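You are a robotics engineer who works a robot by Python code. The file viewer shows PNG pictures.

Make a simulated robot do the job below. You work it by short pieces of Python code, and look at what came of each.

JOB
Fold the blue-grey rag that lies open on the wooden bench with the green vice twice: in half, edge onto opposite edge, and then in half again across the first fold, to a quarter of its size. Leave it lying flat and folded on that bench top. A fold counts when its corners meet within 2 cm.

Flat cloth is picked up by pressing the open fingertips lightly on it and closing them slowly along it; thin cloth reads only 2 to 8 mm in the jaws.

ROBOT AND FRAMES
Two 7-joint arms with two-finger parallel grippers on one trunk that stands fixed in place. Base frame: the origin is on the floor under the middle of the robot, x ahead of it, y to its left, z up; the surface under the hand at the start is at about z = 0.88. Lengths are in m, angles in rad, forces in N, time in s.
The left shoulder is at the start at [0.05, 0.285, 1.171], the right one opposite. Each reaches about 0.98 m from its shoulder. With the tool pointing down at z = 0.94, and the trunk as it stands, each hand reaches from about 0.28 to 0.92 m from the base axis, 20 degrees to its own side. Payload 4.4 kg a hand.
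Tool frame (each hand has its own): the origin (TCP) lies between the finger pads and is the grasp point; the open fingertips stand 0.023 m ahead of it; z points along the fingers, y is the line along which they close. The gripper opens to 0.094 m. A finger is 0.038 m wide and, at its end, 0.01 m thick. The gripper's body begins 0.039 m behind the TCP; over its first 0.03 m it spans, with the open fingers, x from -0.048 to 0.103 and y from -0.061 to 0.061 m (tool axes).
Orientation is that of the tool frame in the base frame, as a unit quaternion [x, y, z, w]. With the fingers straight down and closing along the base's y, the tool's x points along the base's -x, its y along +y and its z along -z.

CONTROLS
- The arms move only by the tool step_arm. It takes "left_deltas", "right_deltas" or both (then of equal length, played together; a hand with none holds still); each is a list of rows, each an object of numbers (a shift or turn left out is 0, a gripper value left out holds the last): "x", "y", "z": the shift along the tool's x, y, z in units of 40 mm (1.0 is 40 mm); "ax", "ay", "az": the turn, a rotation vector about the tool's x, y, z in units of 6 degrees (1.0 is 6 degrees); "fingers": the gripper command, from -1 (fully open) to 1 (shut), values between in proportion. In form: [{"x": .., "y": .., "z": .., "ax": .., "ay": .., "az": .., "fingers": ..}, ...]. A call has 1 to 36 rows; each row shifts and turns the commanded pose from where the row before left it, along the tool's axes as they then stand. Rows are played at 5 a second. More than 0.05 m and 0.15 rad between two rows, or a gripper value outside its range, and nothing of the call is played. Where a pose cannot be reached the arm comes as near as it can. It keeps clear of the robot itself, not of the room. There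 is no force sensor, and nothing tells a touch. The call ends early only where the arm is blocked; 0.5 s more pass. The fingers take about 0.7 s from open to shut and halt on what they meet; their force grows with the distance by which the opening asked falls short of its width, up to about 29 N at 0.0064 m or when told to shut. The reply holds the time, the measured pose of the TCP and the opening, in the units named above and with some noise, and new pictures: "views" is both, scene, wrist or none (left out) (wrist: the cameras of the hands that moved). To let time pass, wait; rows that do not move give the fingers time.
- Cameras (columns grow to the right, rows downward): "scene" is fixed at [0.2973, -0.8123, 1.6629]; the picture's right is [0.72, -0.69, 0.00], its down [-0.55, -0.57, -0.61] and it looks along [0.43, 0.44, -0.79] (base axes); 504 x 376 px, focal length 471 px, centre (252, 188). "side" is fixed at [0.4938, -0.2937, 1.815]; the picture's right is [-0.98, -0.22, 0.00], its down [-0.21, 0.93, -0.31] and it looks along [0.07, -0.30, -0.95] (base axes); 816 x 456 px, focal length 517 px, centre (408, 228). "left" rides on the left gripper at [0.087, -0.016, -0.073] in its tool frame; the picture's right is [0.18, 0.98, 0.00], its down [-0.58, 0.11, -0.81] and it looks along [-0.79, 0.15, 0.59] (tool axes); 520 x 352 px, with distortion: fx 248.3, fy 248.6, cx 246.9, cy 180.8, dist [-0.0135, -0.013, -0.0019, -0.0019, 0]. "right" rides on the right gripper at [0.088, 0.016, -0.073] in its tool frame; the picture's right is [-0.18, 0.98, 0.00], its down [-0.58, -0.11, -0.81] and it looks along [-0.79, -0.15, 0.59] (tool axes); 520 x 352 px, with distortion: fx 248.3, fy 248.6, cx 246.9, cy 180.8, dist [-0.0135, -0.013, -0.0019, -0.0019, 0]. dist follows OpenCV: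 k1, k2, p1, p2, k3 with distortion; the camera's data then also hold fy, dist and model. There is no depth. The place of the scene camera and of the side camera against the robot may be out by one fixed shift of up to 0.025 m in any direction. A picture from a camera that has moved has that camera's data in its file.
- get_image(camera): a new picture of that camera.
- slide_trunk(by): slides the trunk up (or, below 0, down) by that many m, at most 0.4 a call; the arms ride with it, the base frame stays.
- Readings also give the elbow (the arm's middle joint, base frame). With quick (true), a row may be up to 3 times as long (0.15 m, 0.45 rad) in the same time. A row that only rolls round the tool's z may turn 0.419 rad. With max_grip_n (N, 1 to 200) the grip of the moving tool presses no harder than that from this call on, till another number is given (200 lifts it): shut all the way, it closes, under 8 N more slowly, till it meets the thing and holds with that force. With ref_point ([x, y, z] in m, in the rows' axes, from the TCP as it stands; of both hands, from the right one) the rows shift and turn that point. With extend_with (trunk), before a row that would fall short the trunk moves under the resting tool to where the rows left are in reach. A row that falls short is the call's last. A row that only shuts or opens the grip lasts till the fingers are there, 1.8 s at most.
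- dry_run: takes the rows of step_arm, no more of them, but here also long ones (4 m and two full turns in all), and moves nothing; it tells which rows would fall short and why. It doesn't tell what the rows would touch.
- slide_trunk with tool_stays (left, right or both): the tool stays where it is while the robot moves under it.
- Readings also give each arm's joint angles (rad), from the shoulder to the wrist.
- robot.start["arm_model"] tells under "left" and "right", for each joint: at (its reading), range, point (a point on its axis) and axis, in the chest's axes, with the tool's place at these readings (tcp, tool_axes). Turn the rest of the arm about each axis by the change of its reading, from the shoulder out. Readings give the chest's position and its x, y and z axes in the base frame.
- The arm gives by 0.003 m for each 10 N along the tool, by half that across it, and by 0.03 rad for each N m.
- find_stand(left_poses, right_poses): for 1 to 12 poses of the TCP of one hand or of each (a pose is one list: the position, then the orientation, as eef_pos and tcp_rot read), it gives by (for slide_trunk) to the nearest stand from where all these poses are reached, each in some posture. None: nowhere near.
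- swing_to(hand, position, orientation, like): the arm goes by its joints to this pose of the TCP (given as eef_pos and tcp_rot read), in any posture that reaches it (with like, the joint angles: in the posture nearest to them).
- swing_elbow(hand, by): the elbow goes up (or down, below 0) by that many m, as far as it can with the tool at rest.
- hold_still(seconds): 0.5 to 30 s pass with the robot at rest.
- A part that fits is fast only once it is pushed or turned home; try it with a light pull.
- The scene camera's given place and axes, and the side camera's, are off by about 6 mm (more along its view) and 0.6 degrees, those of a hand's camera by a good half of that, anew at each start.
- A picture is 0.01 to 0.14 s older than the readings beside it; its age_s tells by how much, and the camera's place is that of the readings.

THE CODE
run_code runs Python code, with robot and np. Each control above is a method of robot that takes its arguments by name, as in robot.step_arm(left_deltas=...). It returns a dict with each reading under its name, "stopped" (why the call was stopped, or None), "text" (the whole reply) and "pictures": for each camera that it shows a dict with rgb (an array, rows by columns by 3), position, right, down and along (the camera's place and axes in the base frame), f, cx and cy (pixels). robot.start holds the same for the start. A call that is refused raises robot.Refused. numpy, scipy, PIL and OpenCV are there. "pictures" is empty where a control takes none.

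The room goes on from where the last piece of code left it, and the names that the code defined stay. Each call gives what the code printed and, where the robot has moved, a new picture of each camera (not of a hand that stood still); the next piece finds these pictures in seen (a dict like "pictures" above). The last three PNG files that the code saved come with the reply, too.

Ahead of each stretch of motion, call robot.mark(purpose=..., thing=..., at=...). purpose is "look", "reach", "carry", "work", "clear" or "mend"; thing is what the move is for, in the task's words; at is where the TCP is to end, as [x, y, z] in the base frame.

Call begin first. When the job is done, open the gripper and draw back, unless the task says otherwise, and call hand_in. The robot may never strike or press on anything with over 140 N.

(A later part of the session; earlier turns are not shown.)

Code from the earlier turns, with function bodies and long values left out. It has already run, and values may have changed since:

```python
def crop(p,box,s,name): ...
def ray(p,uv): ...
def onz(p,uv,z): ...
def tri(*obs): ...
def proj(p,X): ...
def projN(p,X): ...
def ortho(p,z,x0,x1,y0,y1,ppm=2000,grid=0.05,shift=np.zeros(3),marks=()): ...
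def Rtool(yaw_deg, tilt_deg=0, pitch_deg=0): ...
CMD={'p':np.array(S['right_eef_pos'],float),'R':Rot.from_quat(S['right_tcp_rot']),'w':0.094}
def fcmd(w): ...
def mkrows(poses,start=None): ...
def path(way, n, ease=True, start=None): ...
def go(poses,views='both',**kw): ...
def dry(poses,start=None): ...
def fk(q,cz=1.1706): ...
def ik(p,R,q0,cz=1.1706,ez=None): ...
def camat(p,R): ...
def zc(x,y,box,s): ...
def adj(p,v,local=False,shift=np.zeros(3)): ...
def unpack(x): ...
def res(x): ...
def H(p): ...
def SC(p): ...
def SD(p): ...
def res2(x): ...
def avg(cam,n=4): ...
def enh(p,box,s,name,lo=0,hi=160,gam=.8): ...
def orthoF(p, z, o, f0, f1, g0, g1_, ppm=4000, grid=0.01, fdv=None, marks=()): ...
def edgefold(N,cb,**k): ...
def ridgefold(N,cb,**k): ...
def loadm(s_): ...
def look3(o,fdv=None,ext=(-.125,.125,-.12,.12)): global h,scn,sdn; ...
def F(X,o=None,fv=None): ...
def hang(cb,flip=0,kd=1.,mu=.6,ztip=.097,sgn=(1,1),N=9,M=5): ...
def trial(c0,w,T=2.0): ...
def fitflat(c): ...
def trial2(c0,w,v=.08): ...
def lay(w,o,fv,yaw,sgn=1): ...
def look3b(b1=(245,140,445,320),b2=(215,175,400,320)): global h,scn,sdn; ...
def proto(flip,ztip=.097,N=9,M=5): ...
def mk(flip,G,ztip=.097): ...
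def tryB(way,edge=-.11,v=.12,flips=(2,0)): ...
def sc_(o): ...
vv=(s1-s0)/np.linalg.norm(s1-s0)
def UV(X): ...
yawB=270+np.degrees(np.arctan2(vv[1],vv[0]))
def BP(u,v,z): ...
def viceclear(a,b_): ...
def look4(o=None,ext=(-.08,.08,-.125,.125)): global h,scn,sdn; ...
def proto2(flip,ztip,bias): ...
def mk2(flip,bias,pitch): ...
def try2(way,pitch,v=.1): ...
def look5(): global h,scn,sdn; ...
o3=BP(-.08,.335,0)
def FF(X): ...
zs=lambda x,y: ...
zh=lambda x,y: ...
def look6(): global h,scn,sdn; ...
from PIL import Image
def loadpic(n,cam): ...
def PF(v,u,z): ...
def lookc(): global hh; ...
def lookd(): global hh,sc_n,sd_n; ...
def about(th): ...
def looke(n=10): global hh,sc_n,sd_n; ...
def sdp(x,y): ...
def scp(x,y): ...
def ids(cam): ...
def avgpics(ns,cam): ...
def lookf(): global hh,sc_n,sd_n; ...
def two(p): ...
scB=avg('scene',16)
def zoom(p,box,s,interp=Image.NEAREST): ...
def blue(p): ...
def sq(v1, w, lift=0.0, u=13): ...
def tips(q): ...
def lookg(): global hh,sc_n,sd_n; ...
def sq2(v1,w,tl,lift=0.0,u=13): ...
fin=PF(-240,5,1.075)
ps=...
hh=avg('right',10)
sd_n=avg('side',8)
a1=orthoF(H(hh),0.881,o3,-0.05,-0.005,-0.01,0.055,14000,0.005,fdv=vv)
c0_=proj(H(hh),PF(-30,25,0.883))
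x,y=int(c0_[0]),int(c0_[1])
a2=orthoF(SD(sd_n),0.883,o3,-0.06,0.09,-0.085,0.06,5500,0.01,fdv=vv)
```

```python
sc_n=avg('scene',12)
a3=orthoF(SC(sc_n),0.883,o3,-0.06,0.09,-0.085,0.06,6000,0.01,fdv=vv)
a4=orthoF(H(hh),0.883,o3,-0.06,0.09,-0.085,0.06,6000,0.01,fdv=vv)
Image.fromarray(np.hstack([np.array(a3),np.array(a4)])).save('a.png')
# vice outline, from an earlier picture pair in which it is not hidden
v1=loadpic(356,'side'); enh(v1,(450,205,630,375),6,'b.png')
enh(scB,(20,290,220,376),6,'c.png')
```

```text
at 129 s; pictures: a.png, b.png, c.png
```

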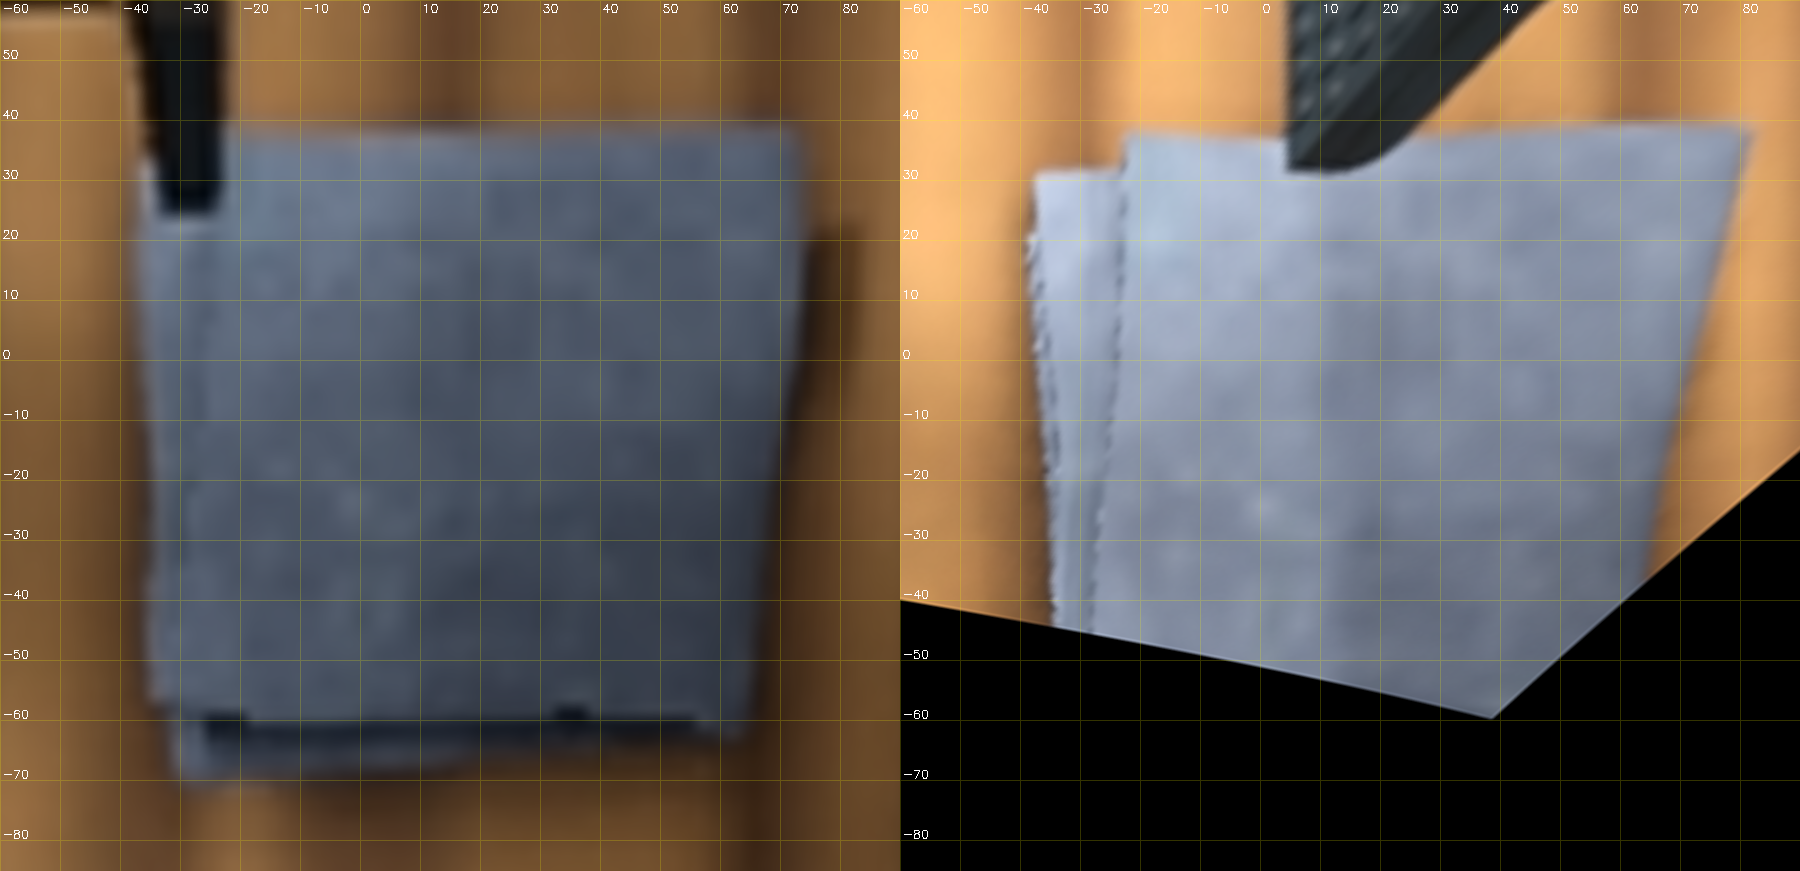

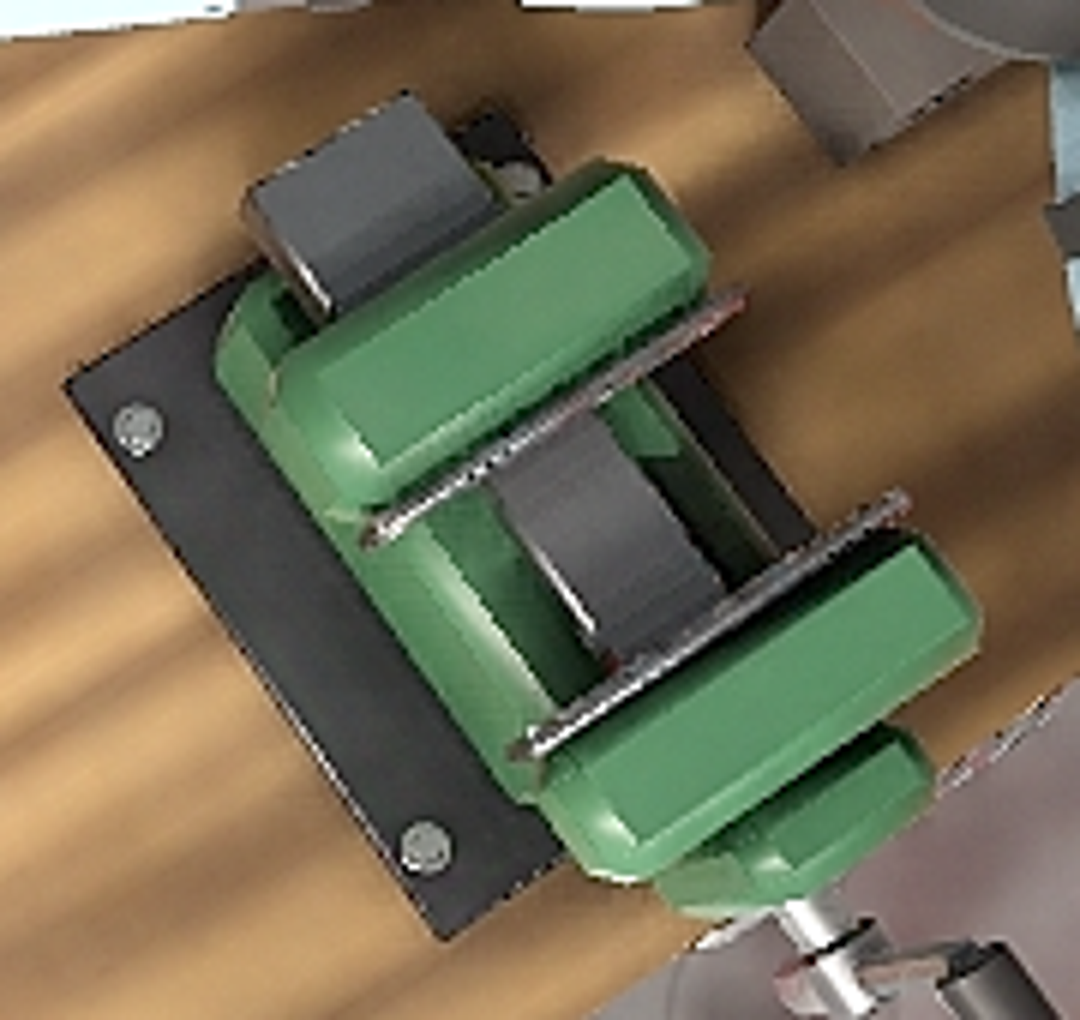

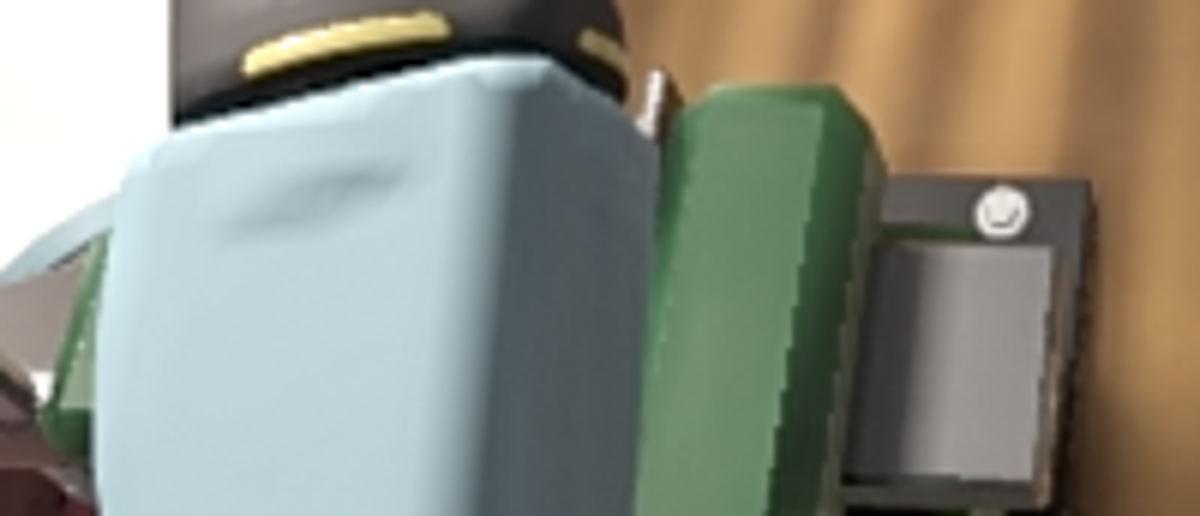

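```python
RV=Rtool(yawB+135,0,-3)
def VP(s,w,z=0.9041): return (PF(-40.4+s/np.sqrt(2),-74.8+s/np.sqrt(2),z),RV,w)
way=[(PF(-66,-25,0.962),Rtool(yawB+60,1.5,-1),0.07),(PF(-48,-66,0.945),Rtool(yawB+122,0,-3),0.04),(VP(0,0.033,0.918)[0],RV,0.033),VP(0,0.033,0.9075)]
ps=path(way,21)+[VP(0,0.033)]
prev=CMD['R']
for q in ps:
    print(np.round(FF(q[0]),1),round(q[2],4),round(np.degrees((prev.inv()*q[1]).magnitude()),1)); prev=q[1]
dry(ps+[VP(18,0.024)])
```

```text
[-78.6  10.8  73.4] 0.0926 3.4
[-77.7   8.   74.9] 0.0908 4.6
[-76.6   4.5  76.4] 0.0886 5.5
[-75.3   0.4  78. ] 0.086 6.4
[-73.7  -4.1  79.4] 0.0832 7.2
[-72.   -9.1  80.5] 0.08 7.8
[-70.1 -14.4  81.4] 0.0767 8.3
[-68.  -19.9  81.9] 0.0732 8.8
[-65.7 -25.7  82. ] 0.0695 9.0
[-63.5 -31.8  81.5] 0.0652 8.9
[-61.2 -38.2  80.3] 0.0609 9.0
[-58.8 -44.6  78.3] 0.0566 8.9
[-56.4 -50.8  75.7] 0.0523 8.7
[-53.9 -56.4  72.7] 0.0482 8.5
[-51.2 -61.3  69.3] 0.0443 8.1
[-48.5 -65.3  65.7] 0.0407 7.6
[-45.5 -69.   60.7] 0.0381 4.9
[-42.6 -72.3  53. ] 0.036 3.9
[-40.8 -74.3  44.4] 0.0342 3.4
[-40.4 -74.8  36.3] 0.033 2.2
[-40.4 -74.8  27.5] 0.033 0.0
[-40.4 -74.8  24.1] 0.033 0.0
every row is in reach
at 129 s; pictures: scene, side
```

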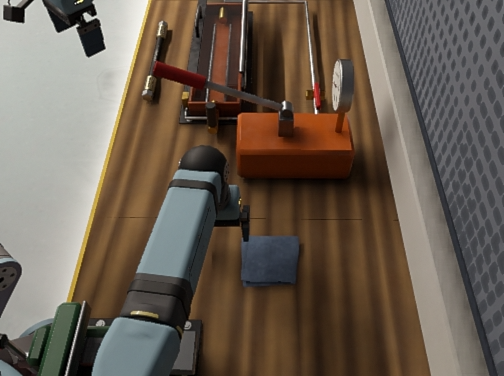

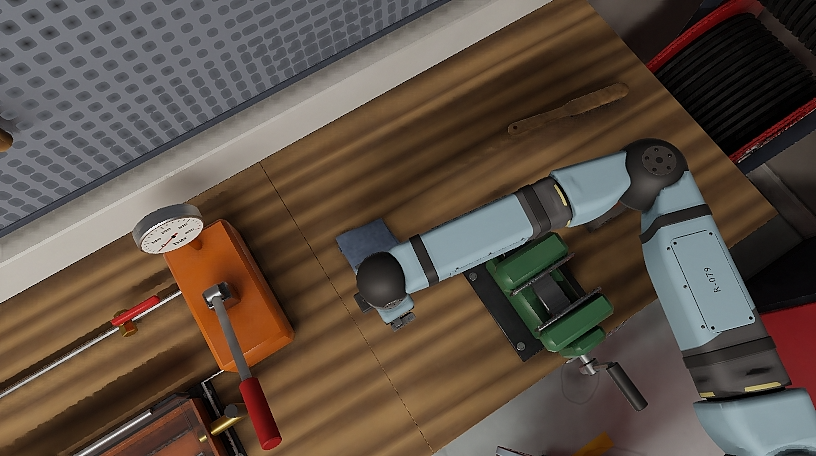

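```python
ps=path(way,23)+[VP(0,0.033)]
ws=[0.094,0.094]+list(np.linspace(0.094,0.033,16)[1:])+[0.033]*7
ps=[(q[0],q[1],float(w)) for q,w in zip(ps,ws)]
print(len(ps),max(np.degrees((a_[1].inv()*b_[1]).magnitude()) for a_,b_ in zip(ps[:-1],ps[1:])))
robot.mark(purpose="reach",thing="the rag's crease corner",at=[float(x) for x in ps[-1][0]])
go(ps)
def lookv():
    global hh,sc_n,sd_n
    hh=avg('right',6); sc_n=avg('scene',6); sd_n=avg('side',10)
    a1=orthoF(H(hh),0.883,o3,-0.06,0.1,-0.095,0.07,5500,0.01,fdv=vv)
    a2=orthoF(SD(sd_n),0.883,o3,-0.06,0.1,-0.095,0.07,5500,0.01,fdv=vv)
    Image.fromarray(np.hstack([np.array(a1),np.array(a2)])).save('b.png')
    a3=orthoF(SC(sc_n),0.883,o3,-0.06,0.1,-0.095,0.07,5500,0.01,fdv=vv)
    Image.fromarray(np.array(a3)).save('c.png')
    enh(hh,(130,0,390,200),4,'a.png')
    print('cam',np.round(FF(H(hh)['position']),1))
lookv()
```

```text
24 8.219284257805672
stopped None t 134.1 pos [0.5331, -0.5416, 0.9036] err mm [ 0.2745 -0.5115 -0.5   ] rot err [0.1153 0.0211 0.2404] w 0.033 elbow [0.1756, -0.6847, 1.1465] chest [0.0022, -0.0014, 1.167]
cam [ 37.7 -19.9  92.7]
at 134 s; pictures: scene, right, side, b.png, c.png, a.png
```

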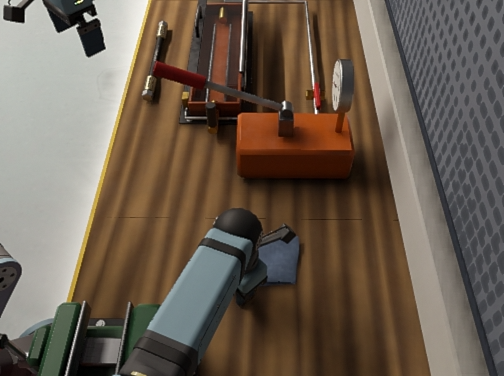

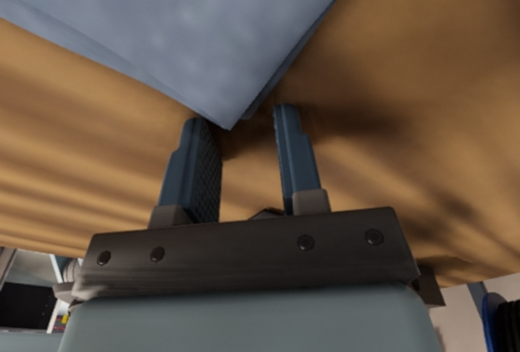

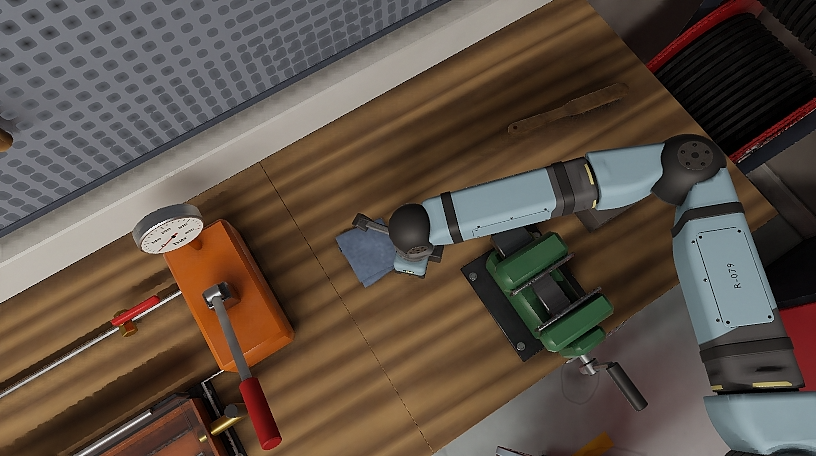

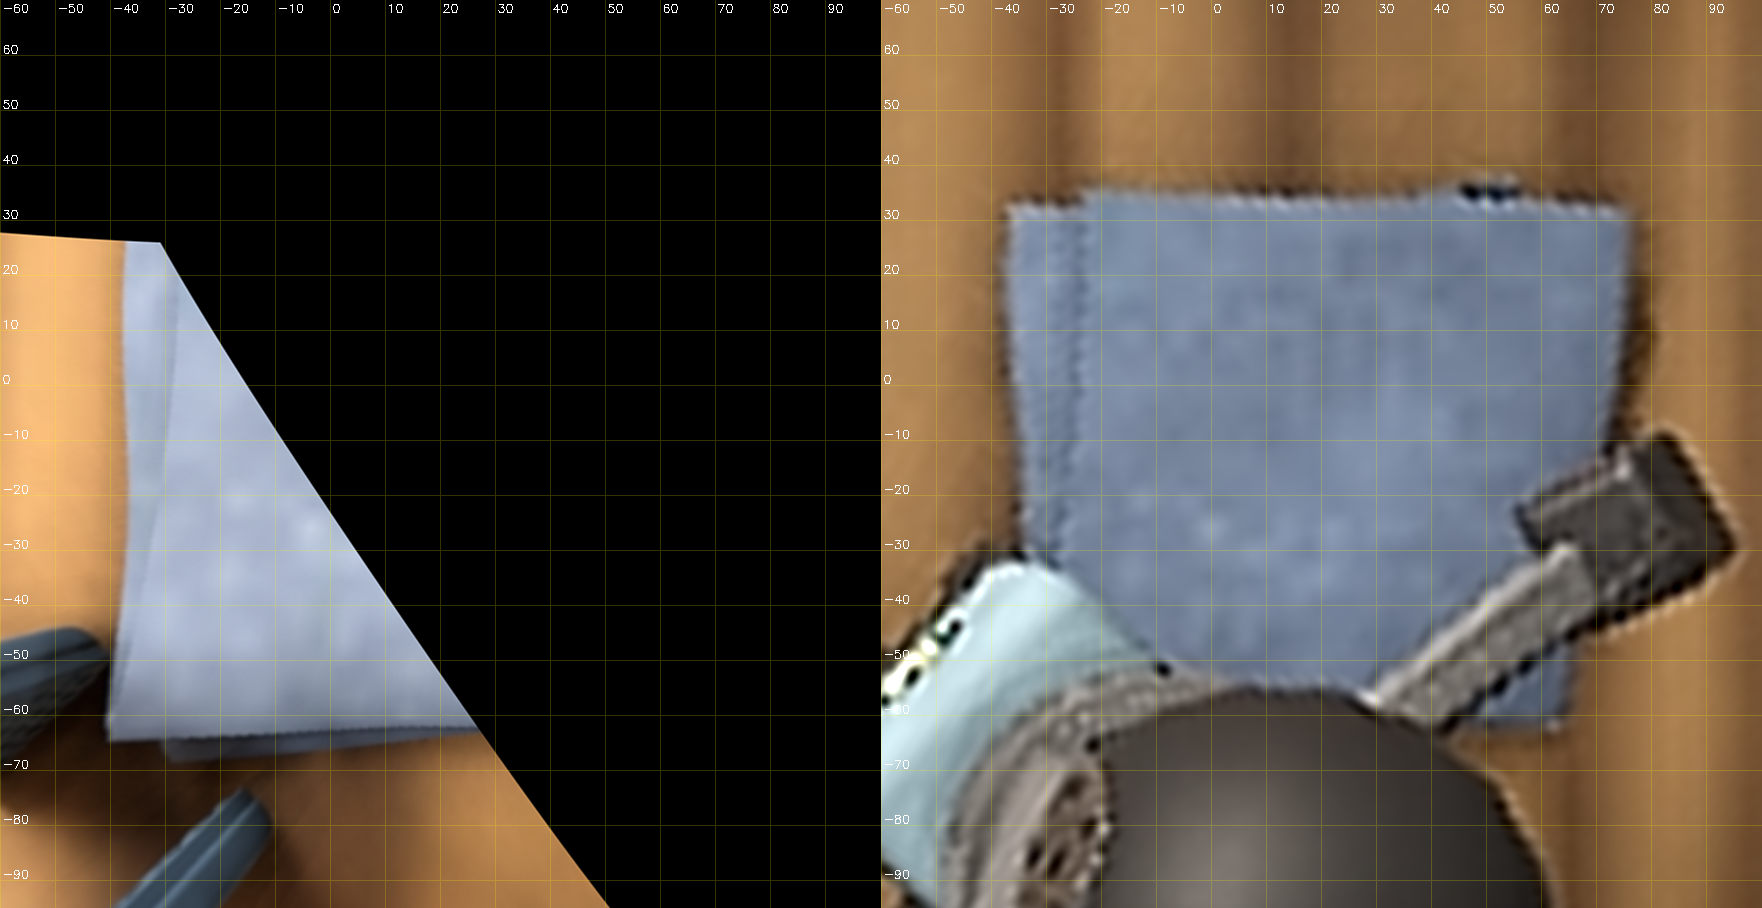

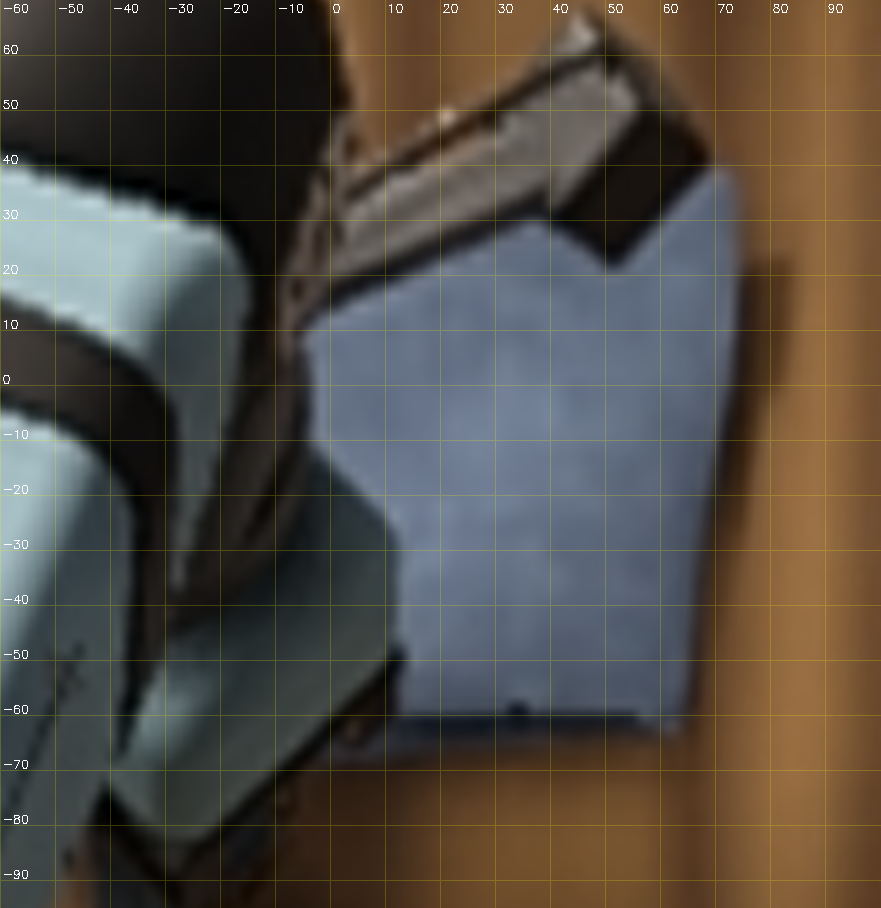

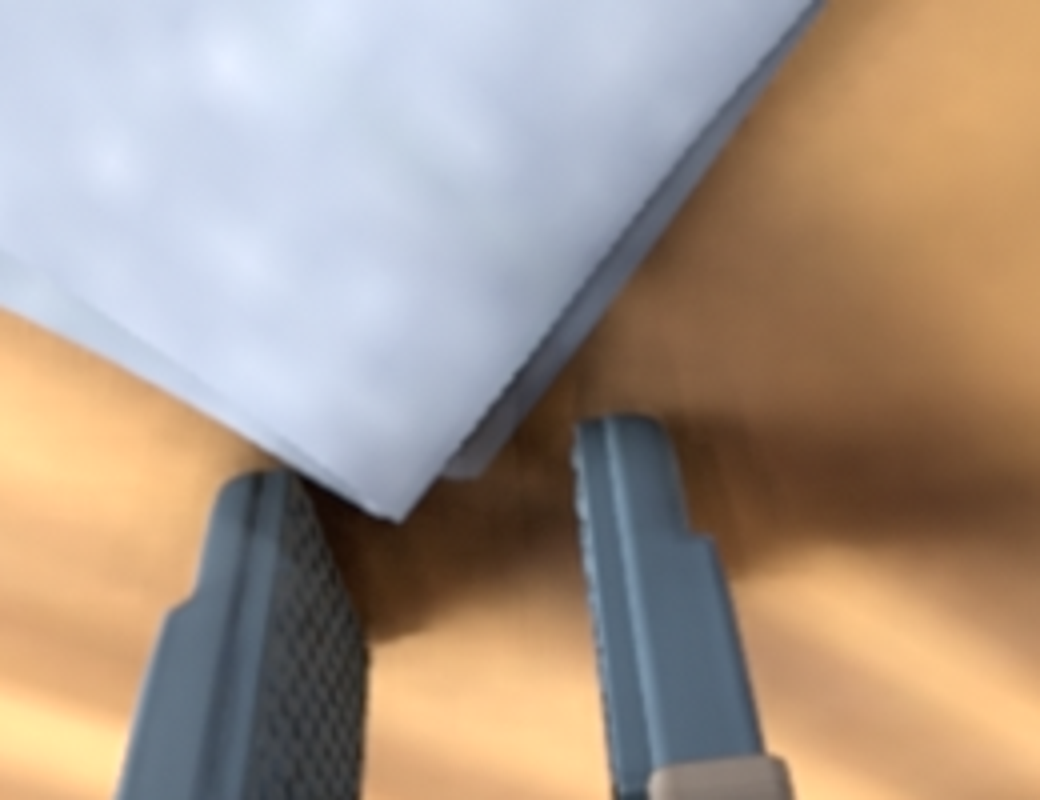

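```python
ps=[VP(2.5,0.033),VP(5,0.033),VP(7,0.0285),VP(9,0.0285),VP(11,0.0285),VP(13,0.024),VP(15,0.024)]
robot.mark(purpose="work",thing="square up the rag's corners",at=[float(x) for x in ps[-1][0]])
go(ps)
lookv()
```

```text
stopped None t 136.4 pos [0.548, -0.5415, 0.904] err mm [ 0.1746 -0.3552 -0.1   ] rot err [0.1153 0.0211 0.2404] w 0.022 elbow [0.189, -0.6822, 1.1423] chest [0.0022, -0.0014, 1.167]
cam [49.7 -9.6 92.4]
at 136 s; pictures: scene, right, side, b.png, c.png, a.png
```

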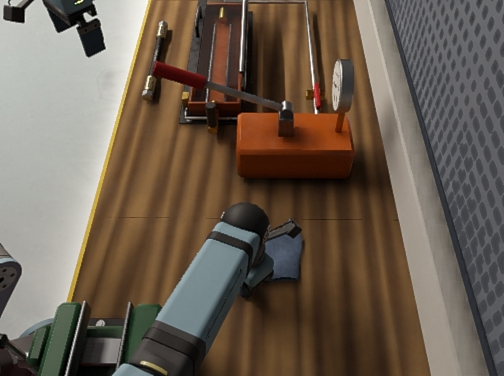

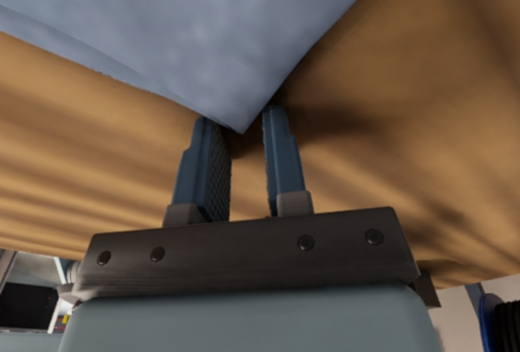

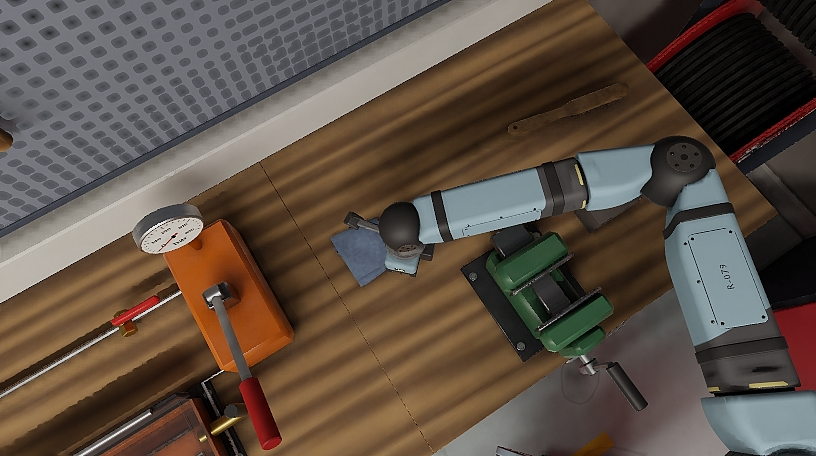

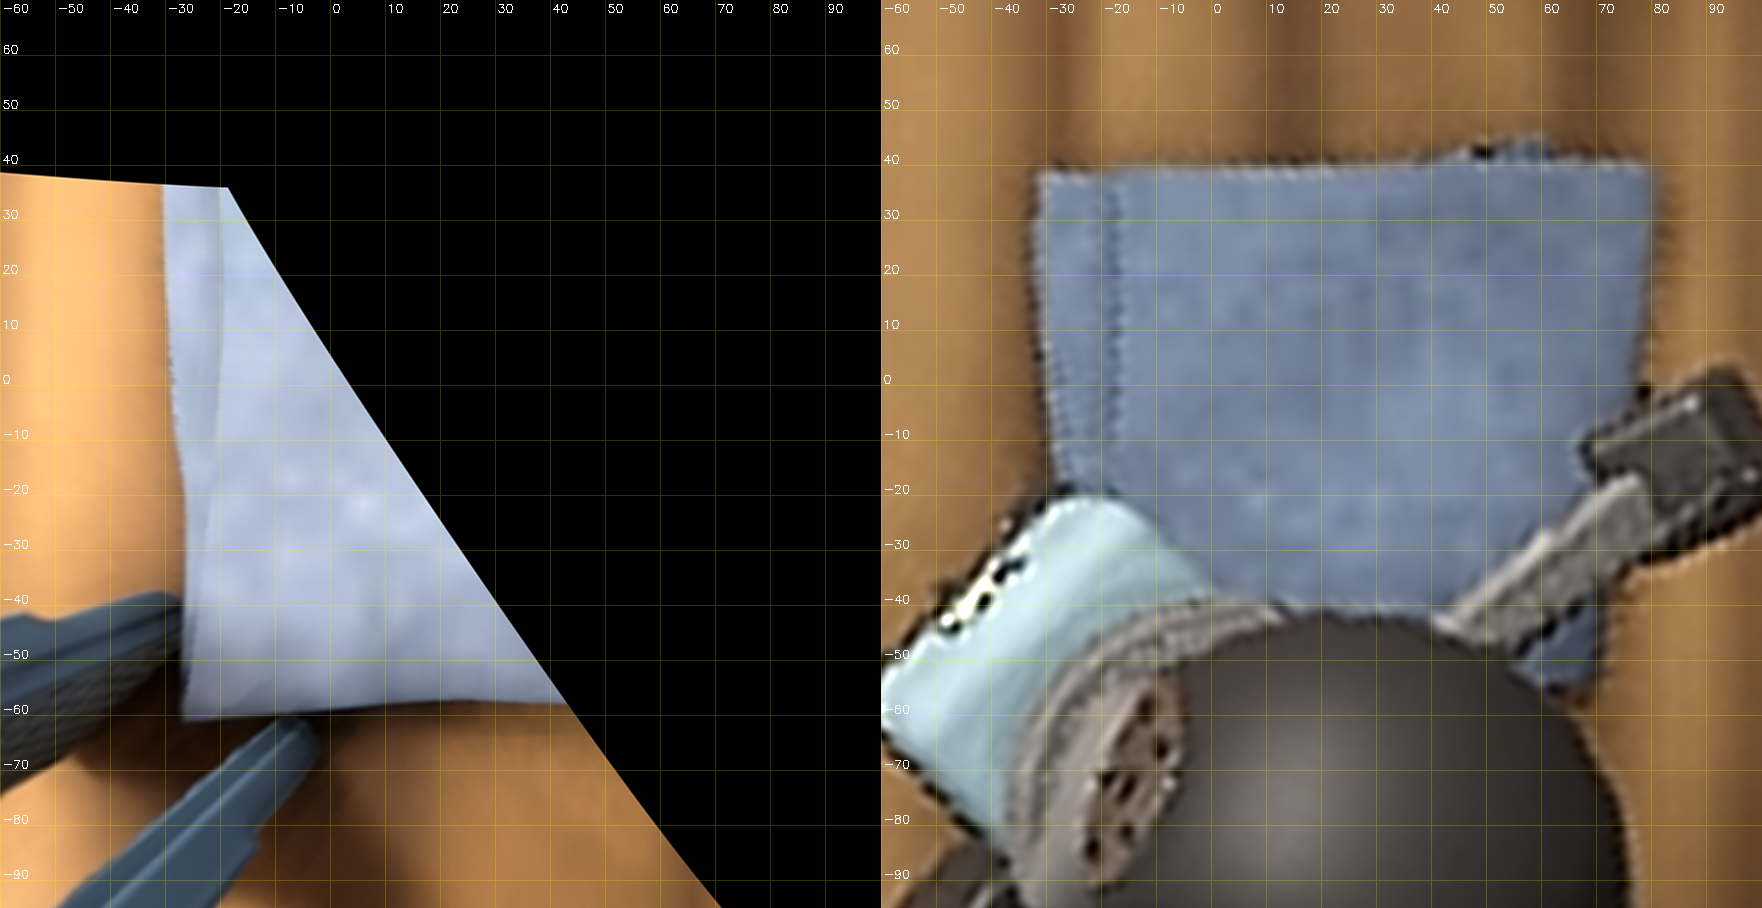

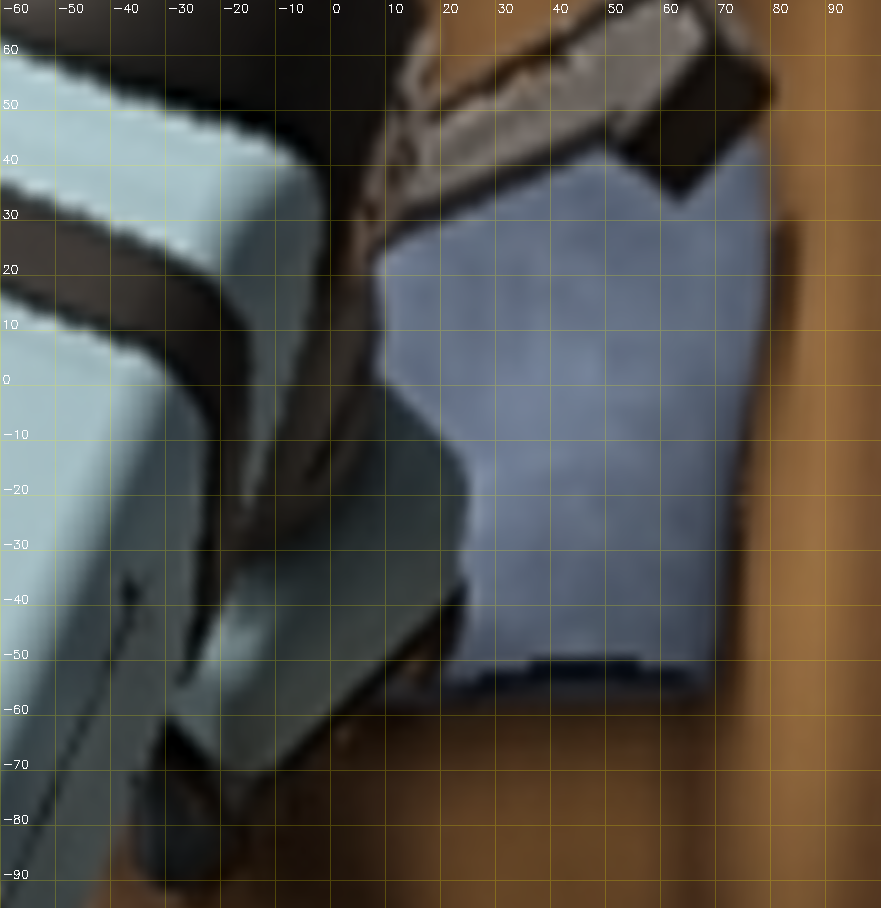

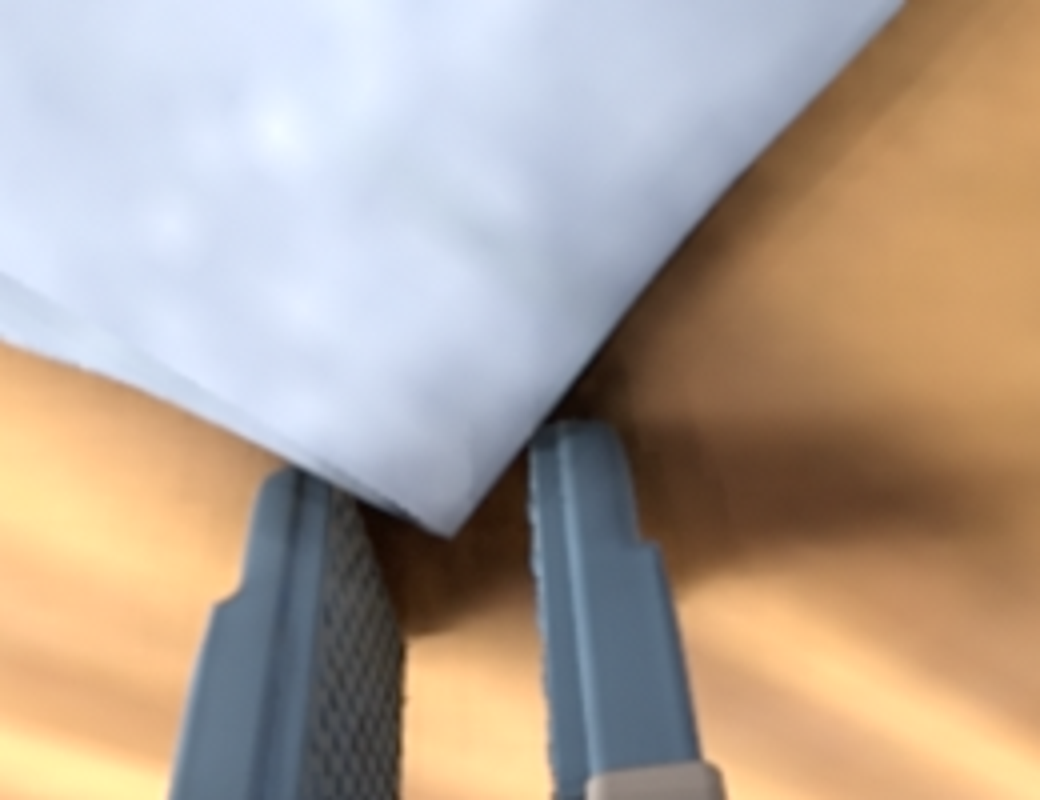

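```python
sd_n=avg('side',24)
prev_ids=[n for n in ids('side')]
t=[np.array(orthoF(SD(blue(sd_n)),0.882,o3,-0.045,0.0,-0.02,0.055,10000,0.005,fdv=vv)),np.array(orthoF(SD(sd_n),0.882,o3,-0.045,0.0,-0.02,0.055,10000,0.005,fdv=vv)),
   np.array(orthoF(SD(blue(sd_n)),0.882,o3,0.03,0.09,-0.02,0.055,10000,0.005,fdv=vv))]
Image.fromarray(np.hstack(t)).save('b.png')
Image.fromarray(zoom(sd_n,(326,226,386,292),16)).save('a.png')
a1=orthoF(H(hh),0.882,o3,-0.04,0.0,-0.07,0.04,9000,0.005,fdv=vv); Image.fromarray(np.array(a1)).save('c.png')
```

```text
at 136 s; pictures: b.png, a.png, c.png
```

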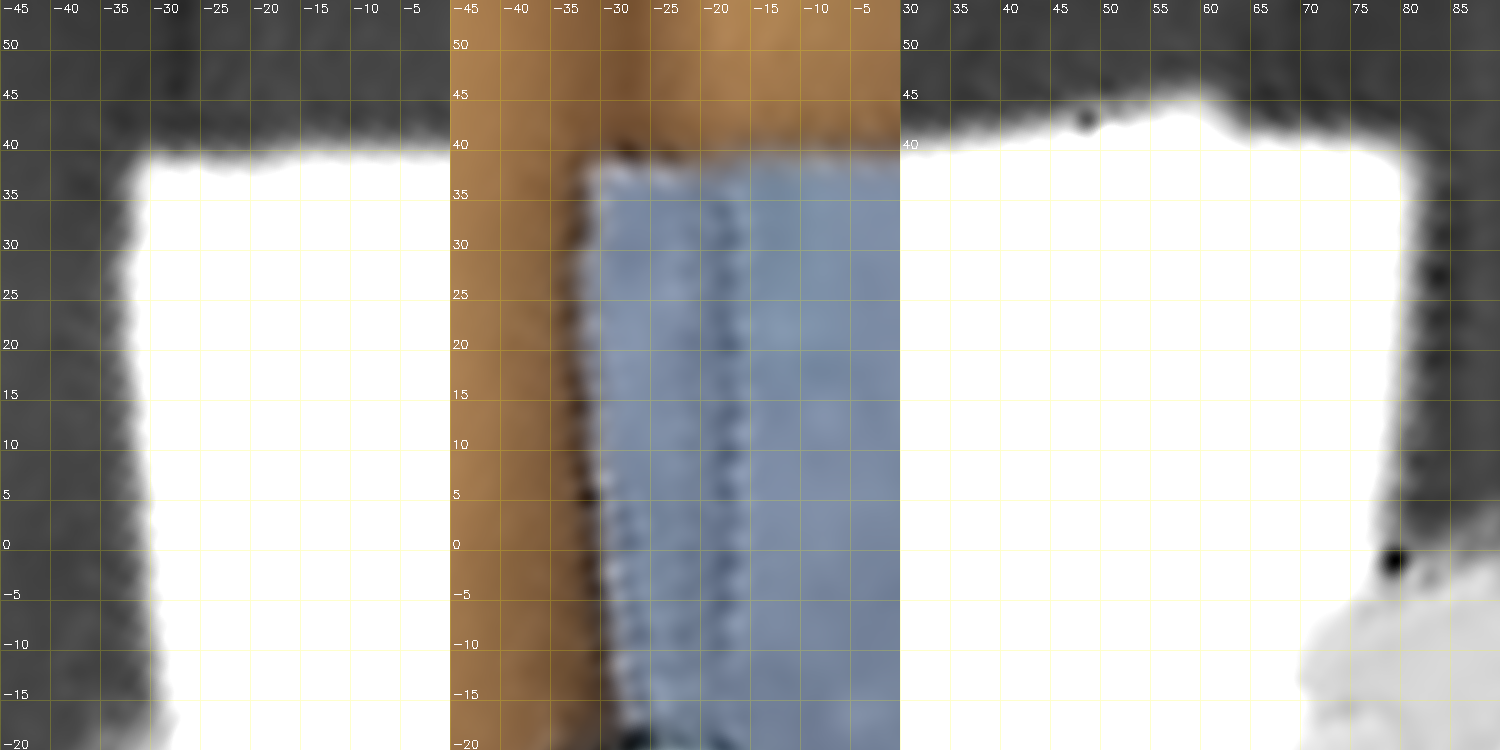

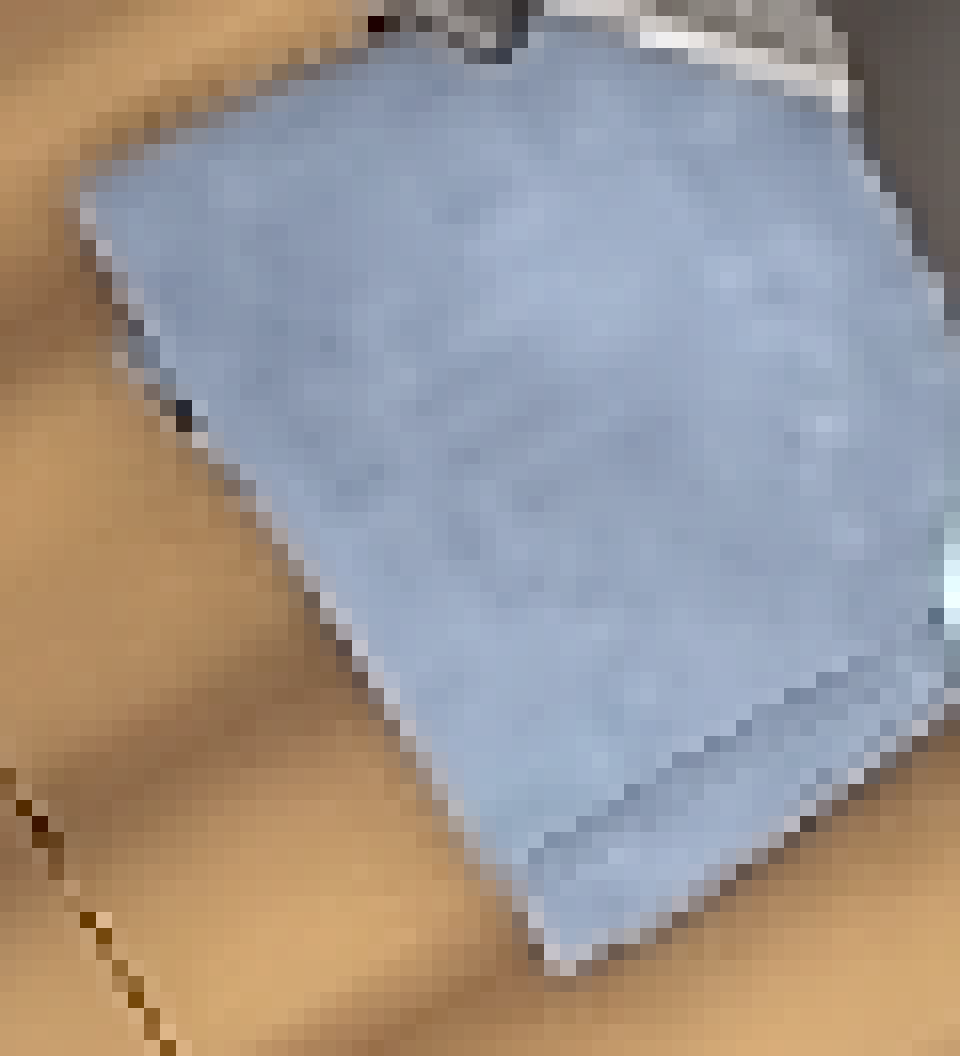

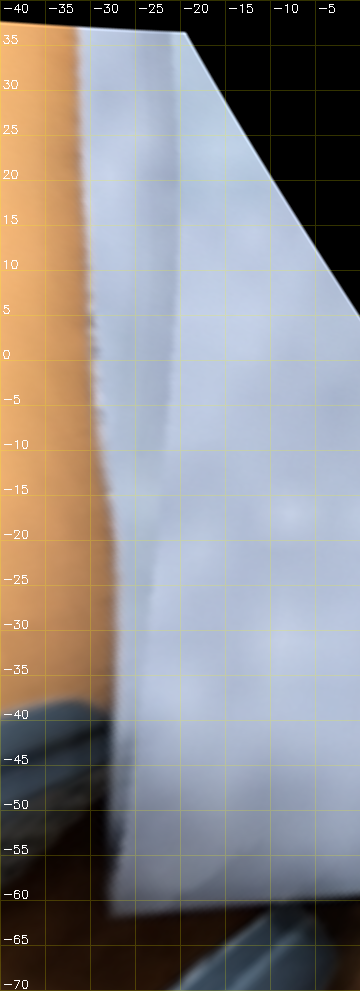

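```python
def camfor(p,R):
    c=dict(hh); M=R.as_matrix(); M0=CMD['R'].as_matrix(); Hc=H(hh)
    c=dict(Hc); Q=M@M0.T
    c['position']=p+Q@(np.array(Hc['position'])-CMD['p'])
    for k in ('right','down','along'): c[k]=Q@np.array(Hc[k])
    return c
for (v,u,z,yw,pt) in [(-70,60,0.92,150,-3),(-85,55,0.92,150,-3),(-10,70,0.925,150,-3),(-60,70,0.925,150,-8),(-45,55,0.92,150,-8)]:
    R=Rtool(yawB+yw,0,pt); c=camfor(PF(v,u,z),R)
    print((v,u,z,yw,pt),np.round(FF(c['position'])),[np.round(proj(c,PF(*q))).tolist() for q in [(-15,39,0.881),(-33,31,0.881),(58,45,0.881),(80,41,0.888)]])
```

```text
(-70, 60, 0.92, 150, -3) [ -7. 133. 108.] [[354.0, 85.0], [328.0, 113.0], [529.0, -28.0], [539.0, -5.0]]
(-85, 55, 0.92, 150, -3) [-22. 128. 108.] [[382.0, 60.0], [351.0, 93.0], [536.0, -38.0], [296.0, 144.0]]
(-10, 70, 0.925, 150, -3) [ 53. 143. 113.] [[269.0, 142.0], [255.0, 159.0], [380.0, 70.0], [437.0, 56.0]]
(-60, 70, 0.925, 150, -8) [  6. 148. 105.] [[342.0, 96.0], [318.0, 119.0], [509.0, -4.0], [562.0, -7.0]]
(-45, 55, 0.92, 150, -8) [ 20. 133. 100.] [[306.0, 101.0], [285.0, 124.0], [472.0, -7.0], [543.0, -19.0]]
at 136 s; pictures: none, as the robot has not moved
```

```python
RL=Rtool(yawB+148,0,-8); lk=PF(-52,70,0.926)
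q0=VP(11.5,0.027,0.905); q1=VP(8,0.027,0.913)
way=[(VP(8,0.027,0.935)[0],RV,0.027),(PF(-42,-25,0.950),Rtool(yawB+139,0,-4),0.027),(PF(-50,40,0.943),Rtool(yawB+145,0,-7),0.012),(lk,RL,0.008)]
ps=[q0,q1]+path(way,10,start=dict(p=q1[0],R=RV,w=0.027))
ws=[0.027]*5+[0.022,0.017,0.012,0.008,0.008,0.008,0.008]
ps=[(q[0],q[1],w) for q,w in zip(ps,ws)]
for q in ps: print(np.round(FF(q[0]),1),q[2])
dry(ps)
```

```text
[-32.3 -66.7  25. ] 0.027
[-34.7 -69.1  33. ] 0.027
[-34.7 -69.1  46.1] 0.027
[-34.9 -68.3  57.6] 0.027
[-37.4 -53.4  65.5] 0.027
[-41.4 -28.8  69.9] 0.022
[-44.4  -7.7  69.4] 0.017
[-47.2  13.7  67.4] 0.012
[-49.4  33.3  64.3] 0.008
[-50.8  49.6  59.6] 0.008
[-51.6  62.   51.9] 0.008
[-52.  70.  46.] 0.008
every row is in reach
at 136 s; pictures: scene, side
```

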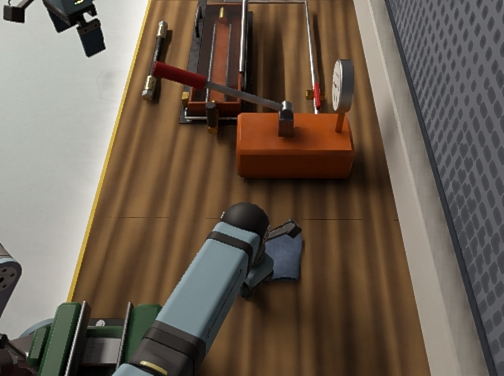

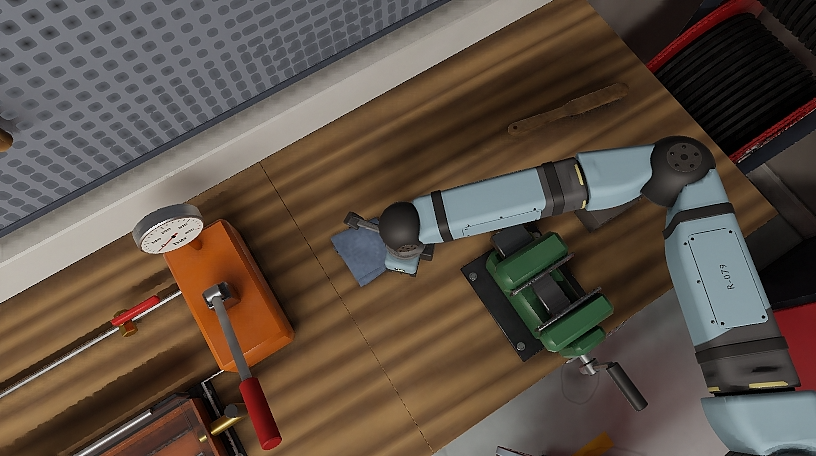

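```python
robot.mark(purpose="look",thing="the rag's four corners, from the open side",at=[float(x) for x in lk])
go(ps)
hh=avg('right',16); sd_n=avg('side',12); sc_n=avg('scene',8)
print('cam',np.round(FF(H(hh)['position']),1))
enh(hh,(270,0,520,160),6,'a.png',hi=190,gam=0.7)
a1=orthoF(H(hh),0.881,o3,-0.05,0.07,0.015,0.055,13000,0.005,fdv=vv)
Image.fromarray(np.array(a1)).save('b.png')
a2=orthoF(SD(sd_n),0.883,o3,-0.05,0.1,-0.08,0.06,5500,0.01,fdv=vv)
a3=orthoF(SC(sc_n),0.883,o3,-0.05,0.1,-0.08,0.06,5500,0.01,fdv=vv)
Image.fromarray(np.hstack([np.array(a2),np.array(a3)])).save('c.png')
```

```text
stopped None t 139.2 pos [0.6277, -0.4309, 0.9257] err mm [ 0.2736 -0.0489 -0.3   ] rot err [-0.1478  0.1386  0.1404] w 0.0081 elbow [0.3005, -0.6188, 1.1416] chest [0.0023, -0.0013, 1.1671]
cam [ 14.1 146.7 104. ]
at 139 s; pictures: scene, right, side, a.png, b.png, c.png
```

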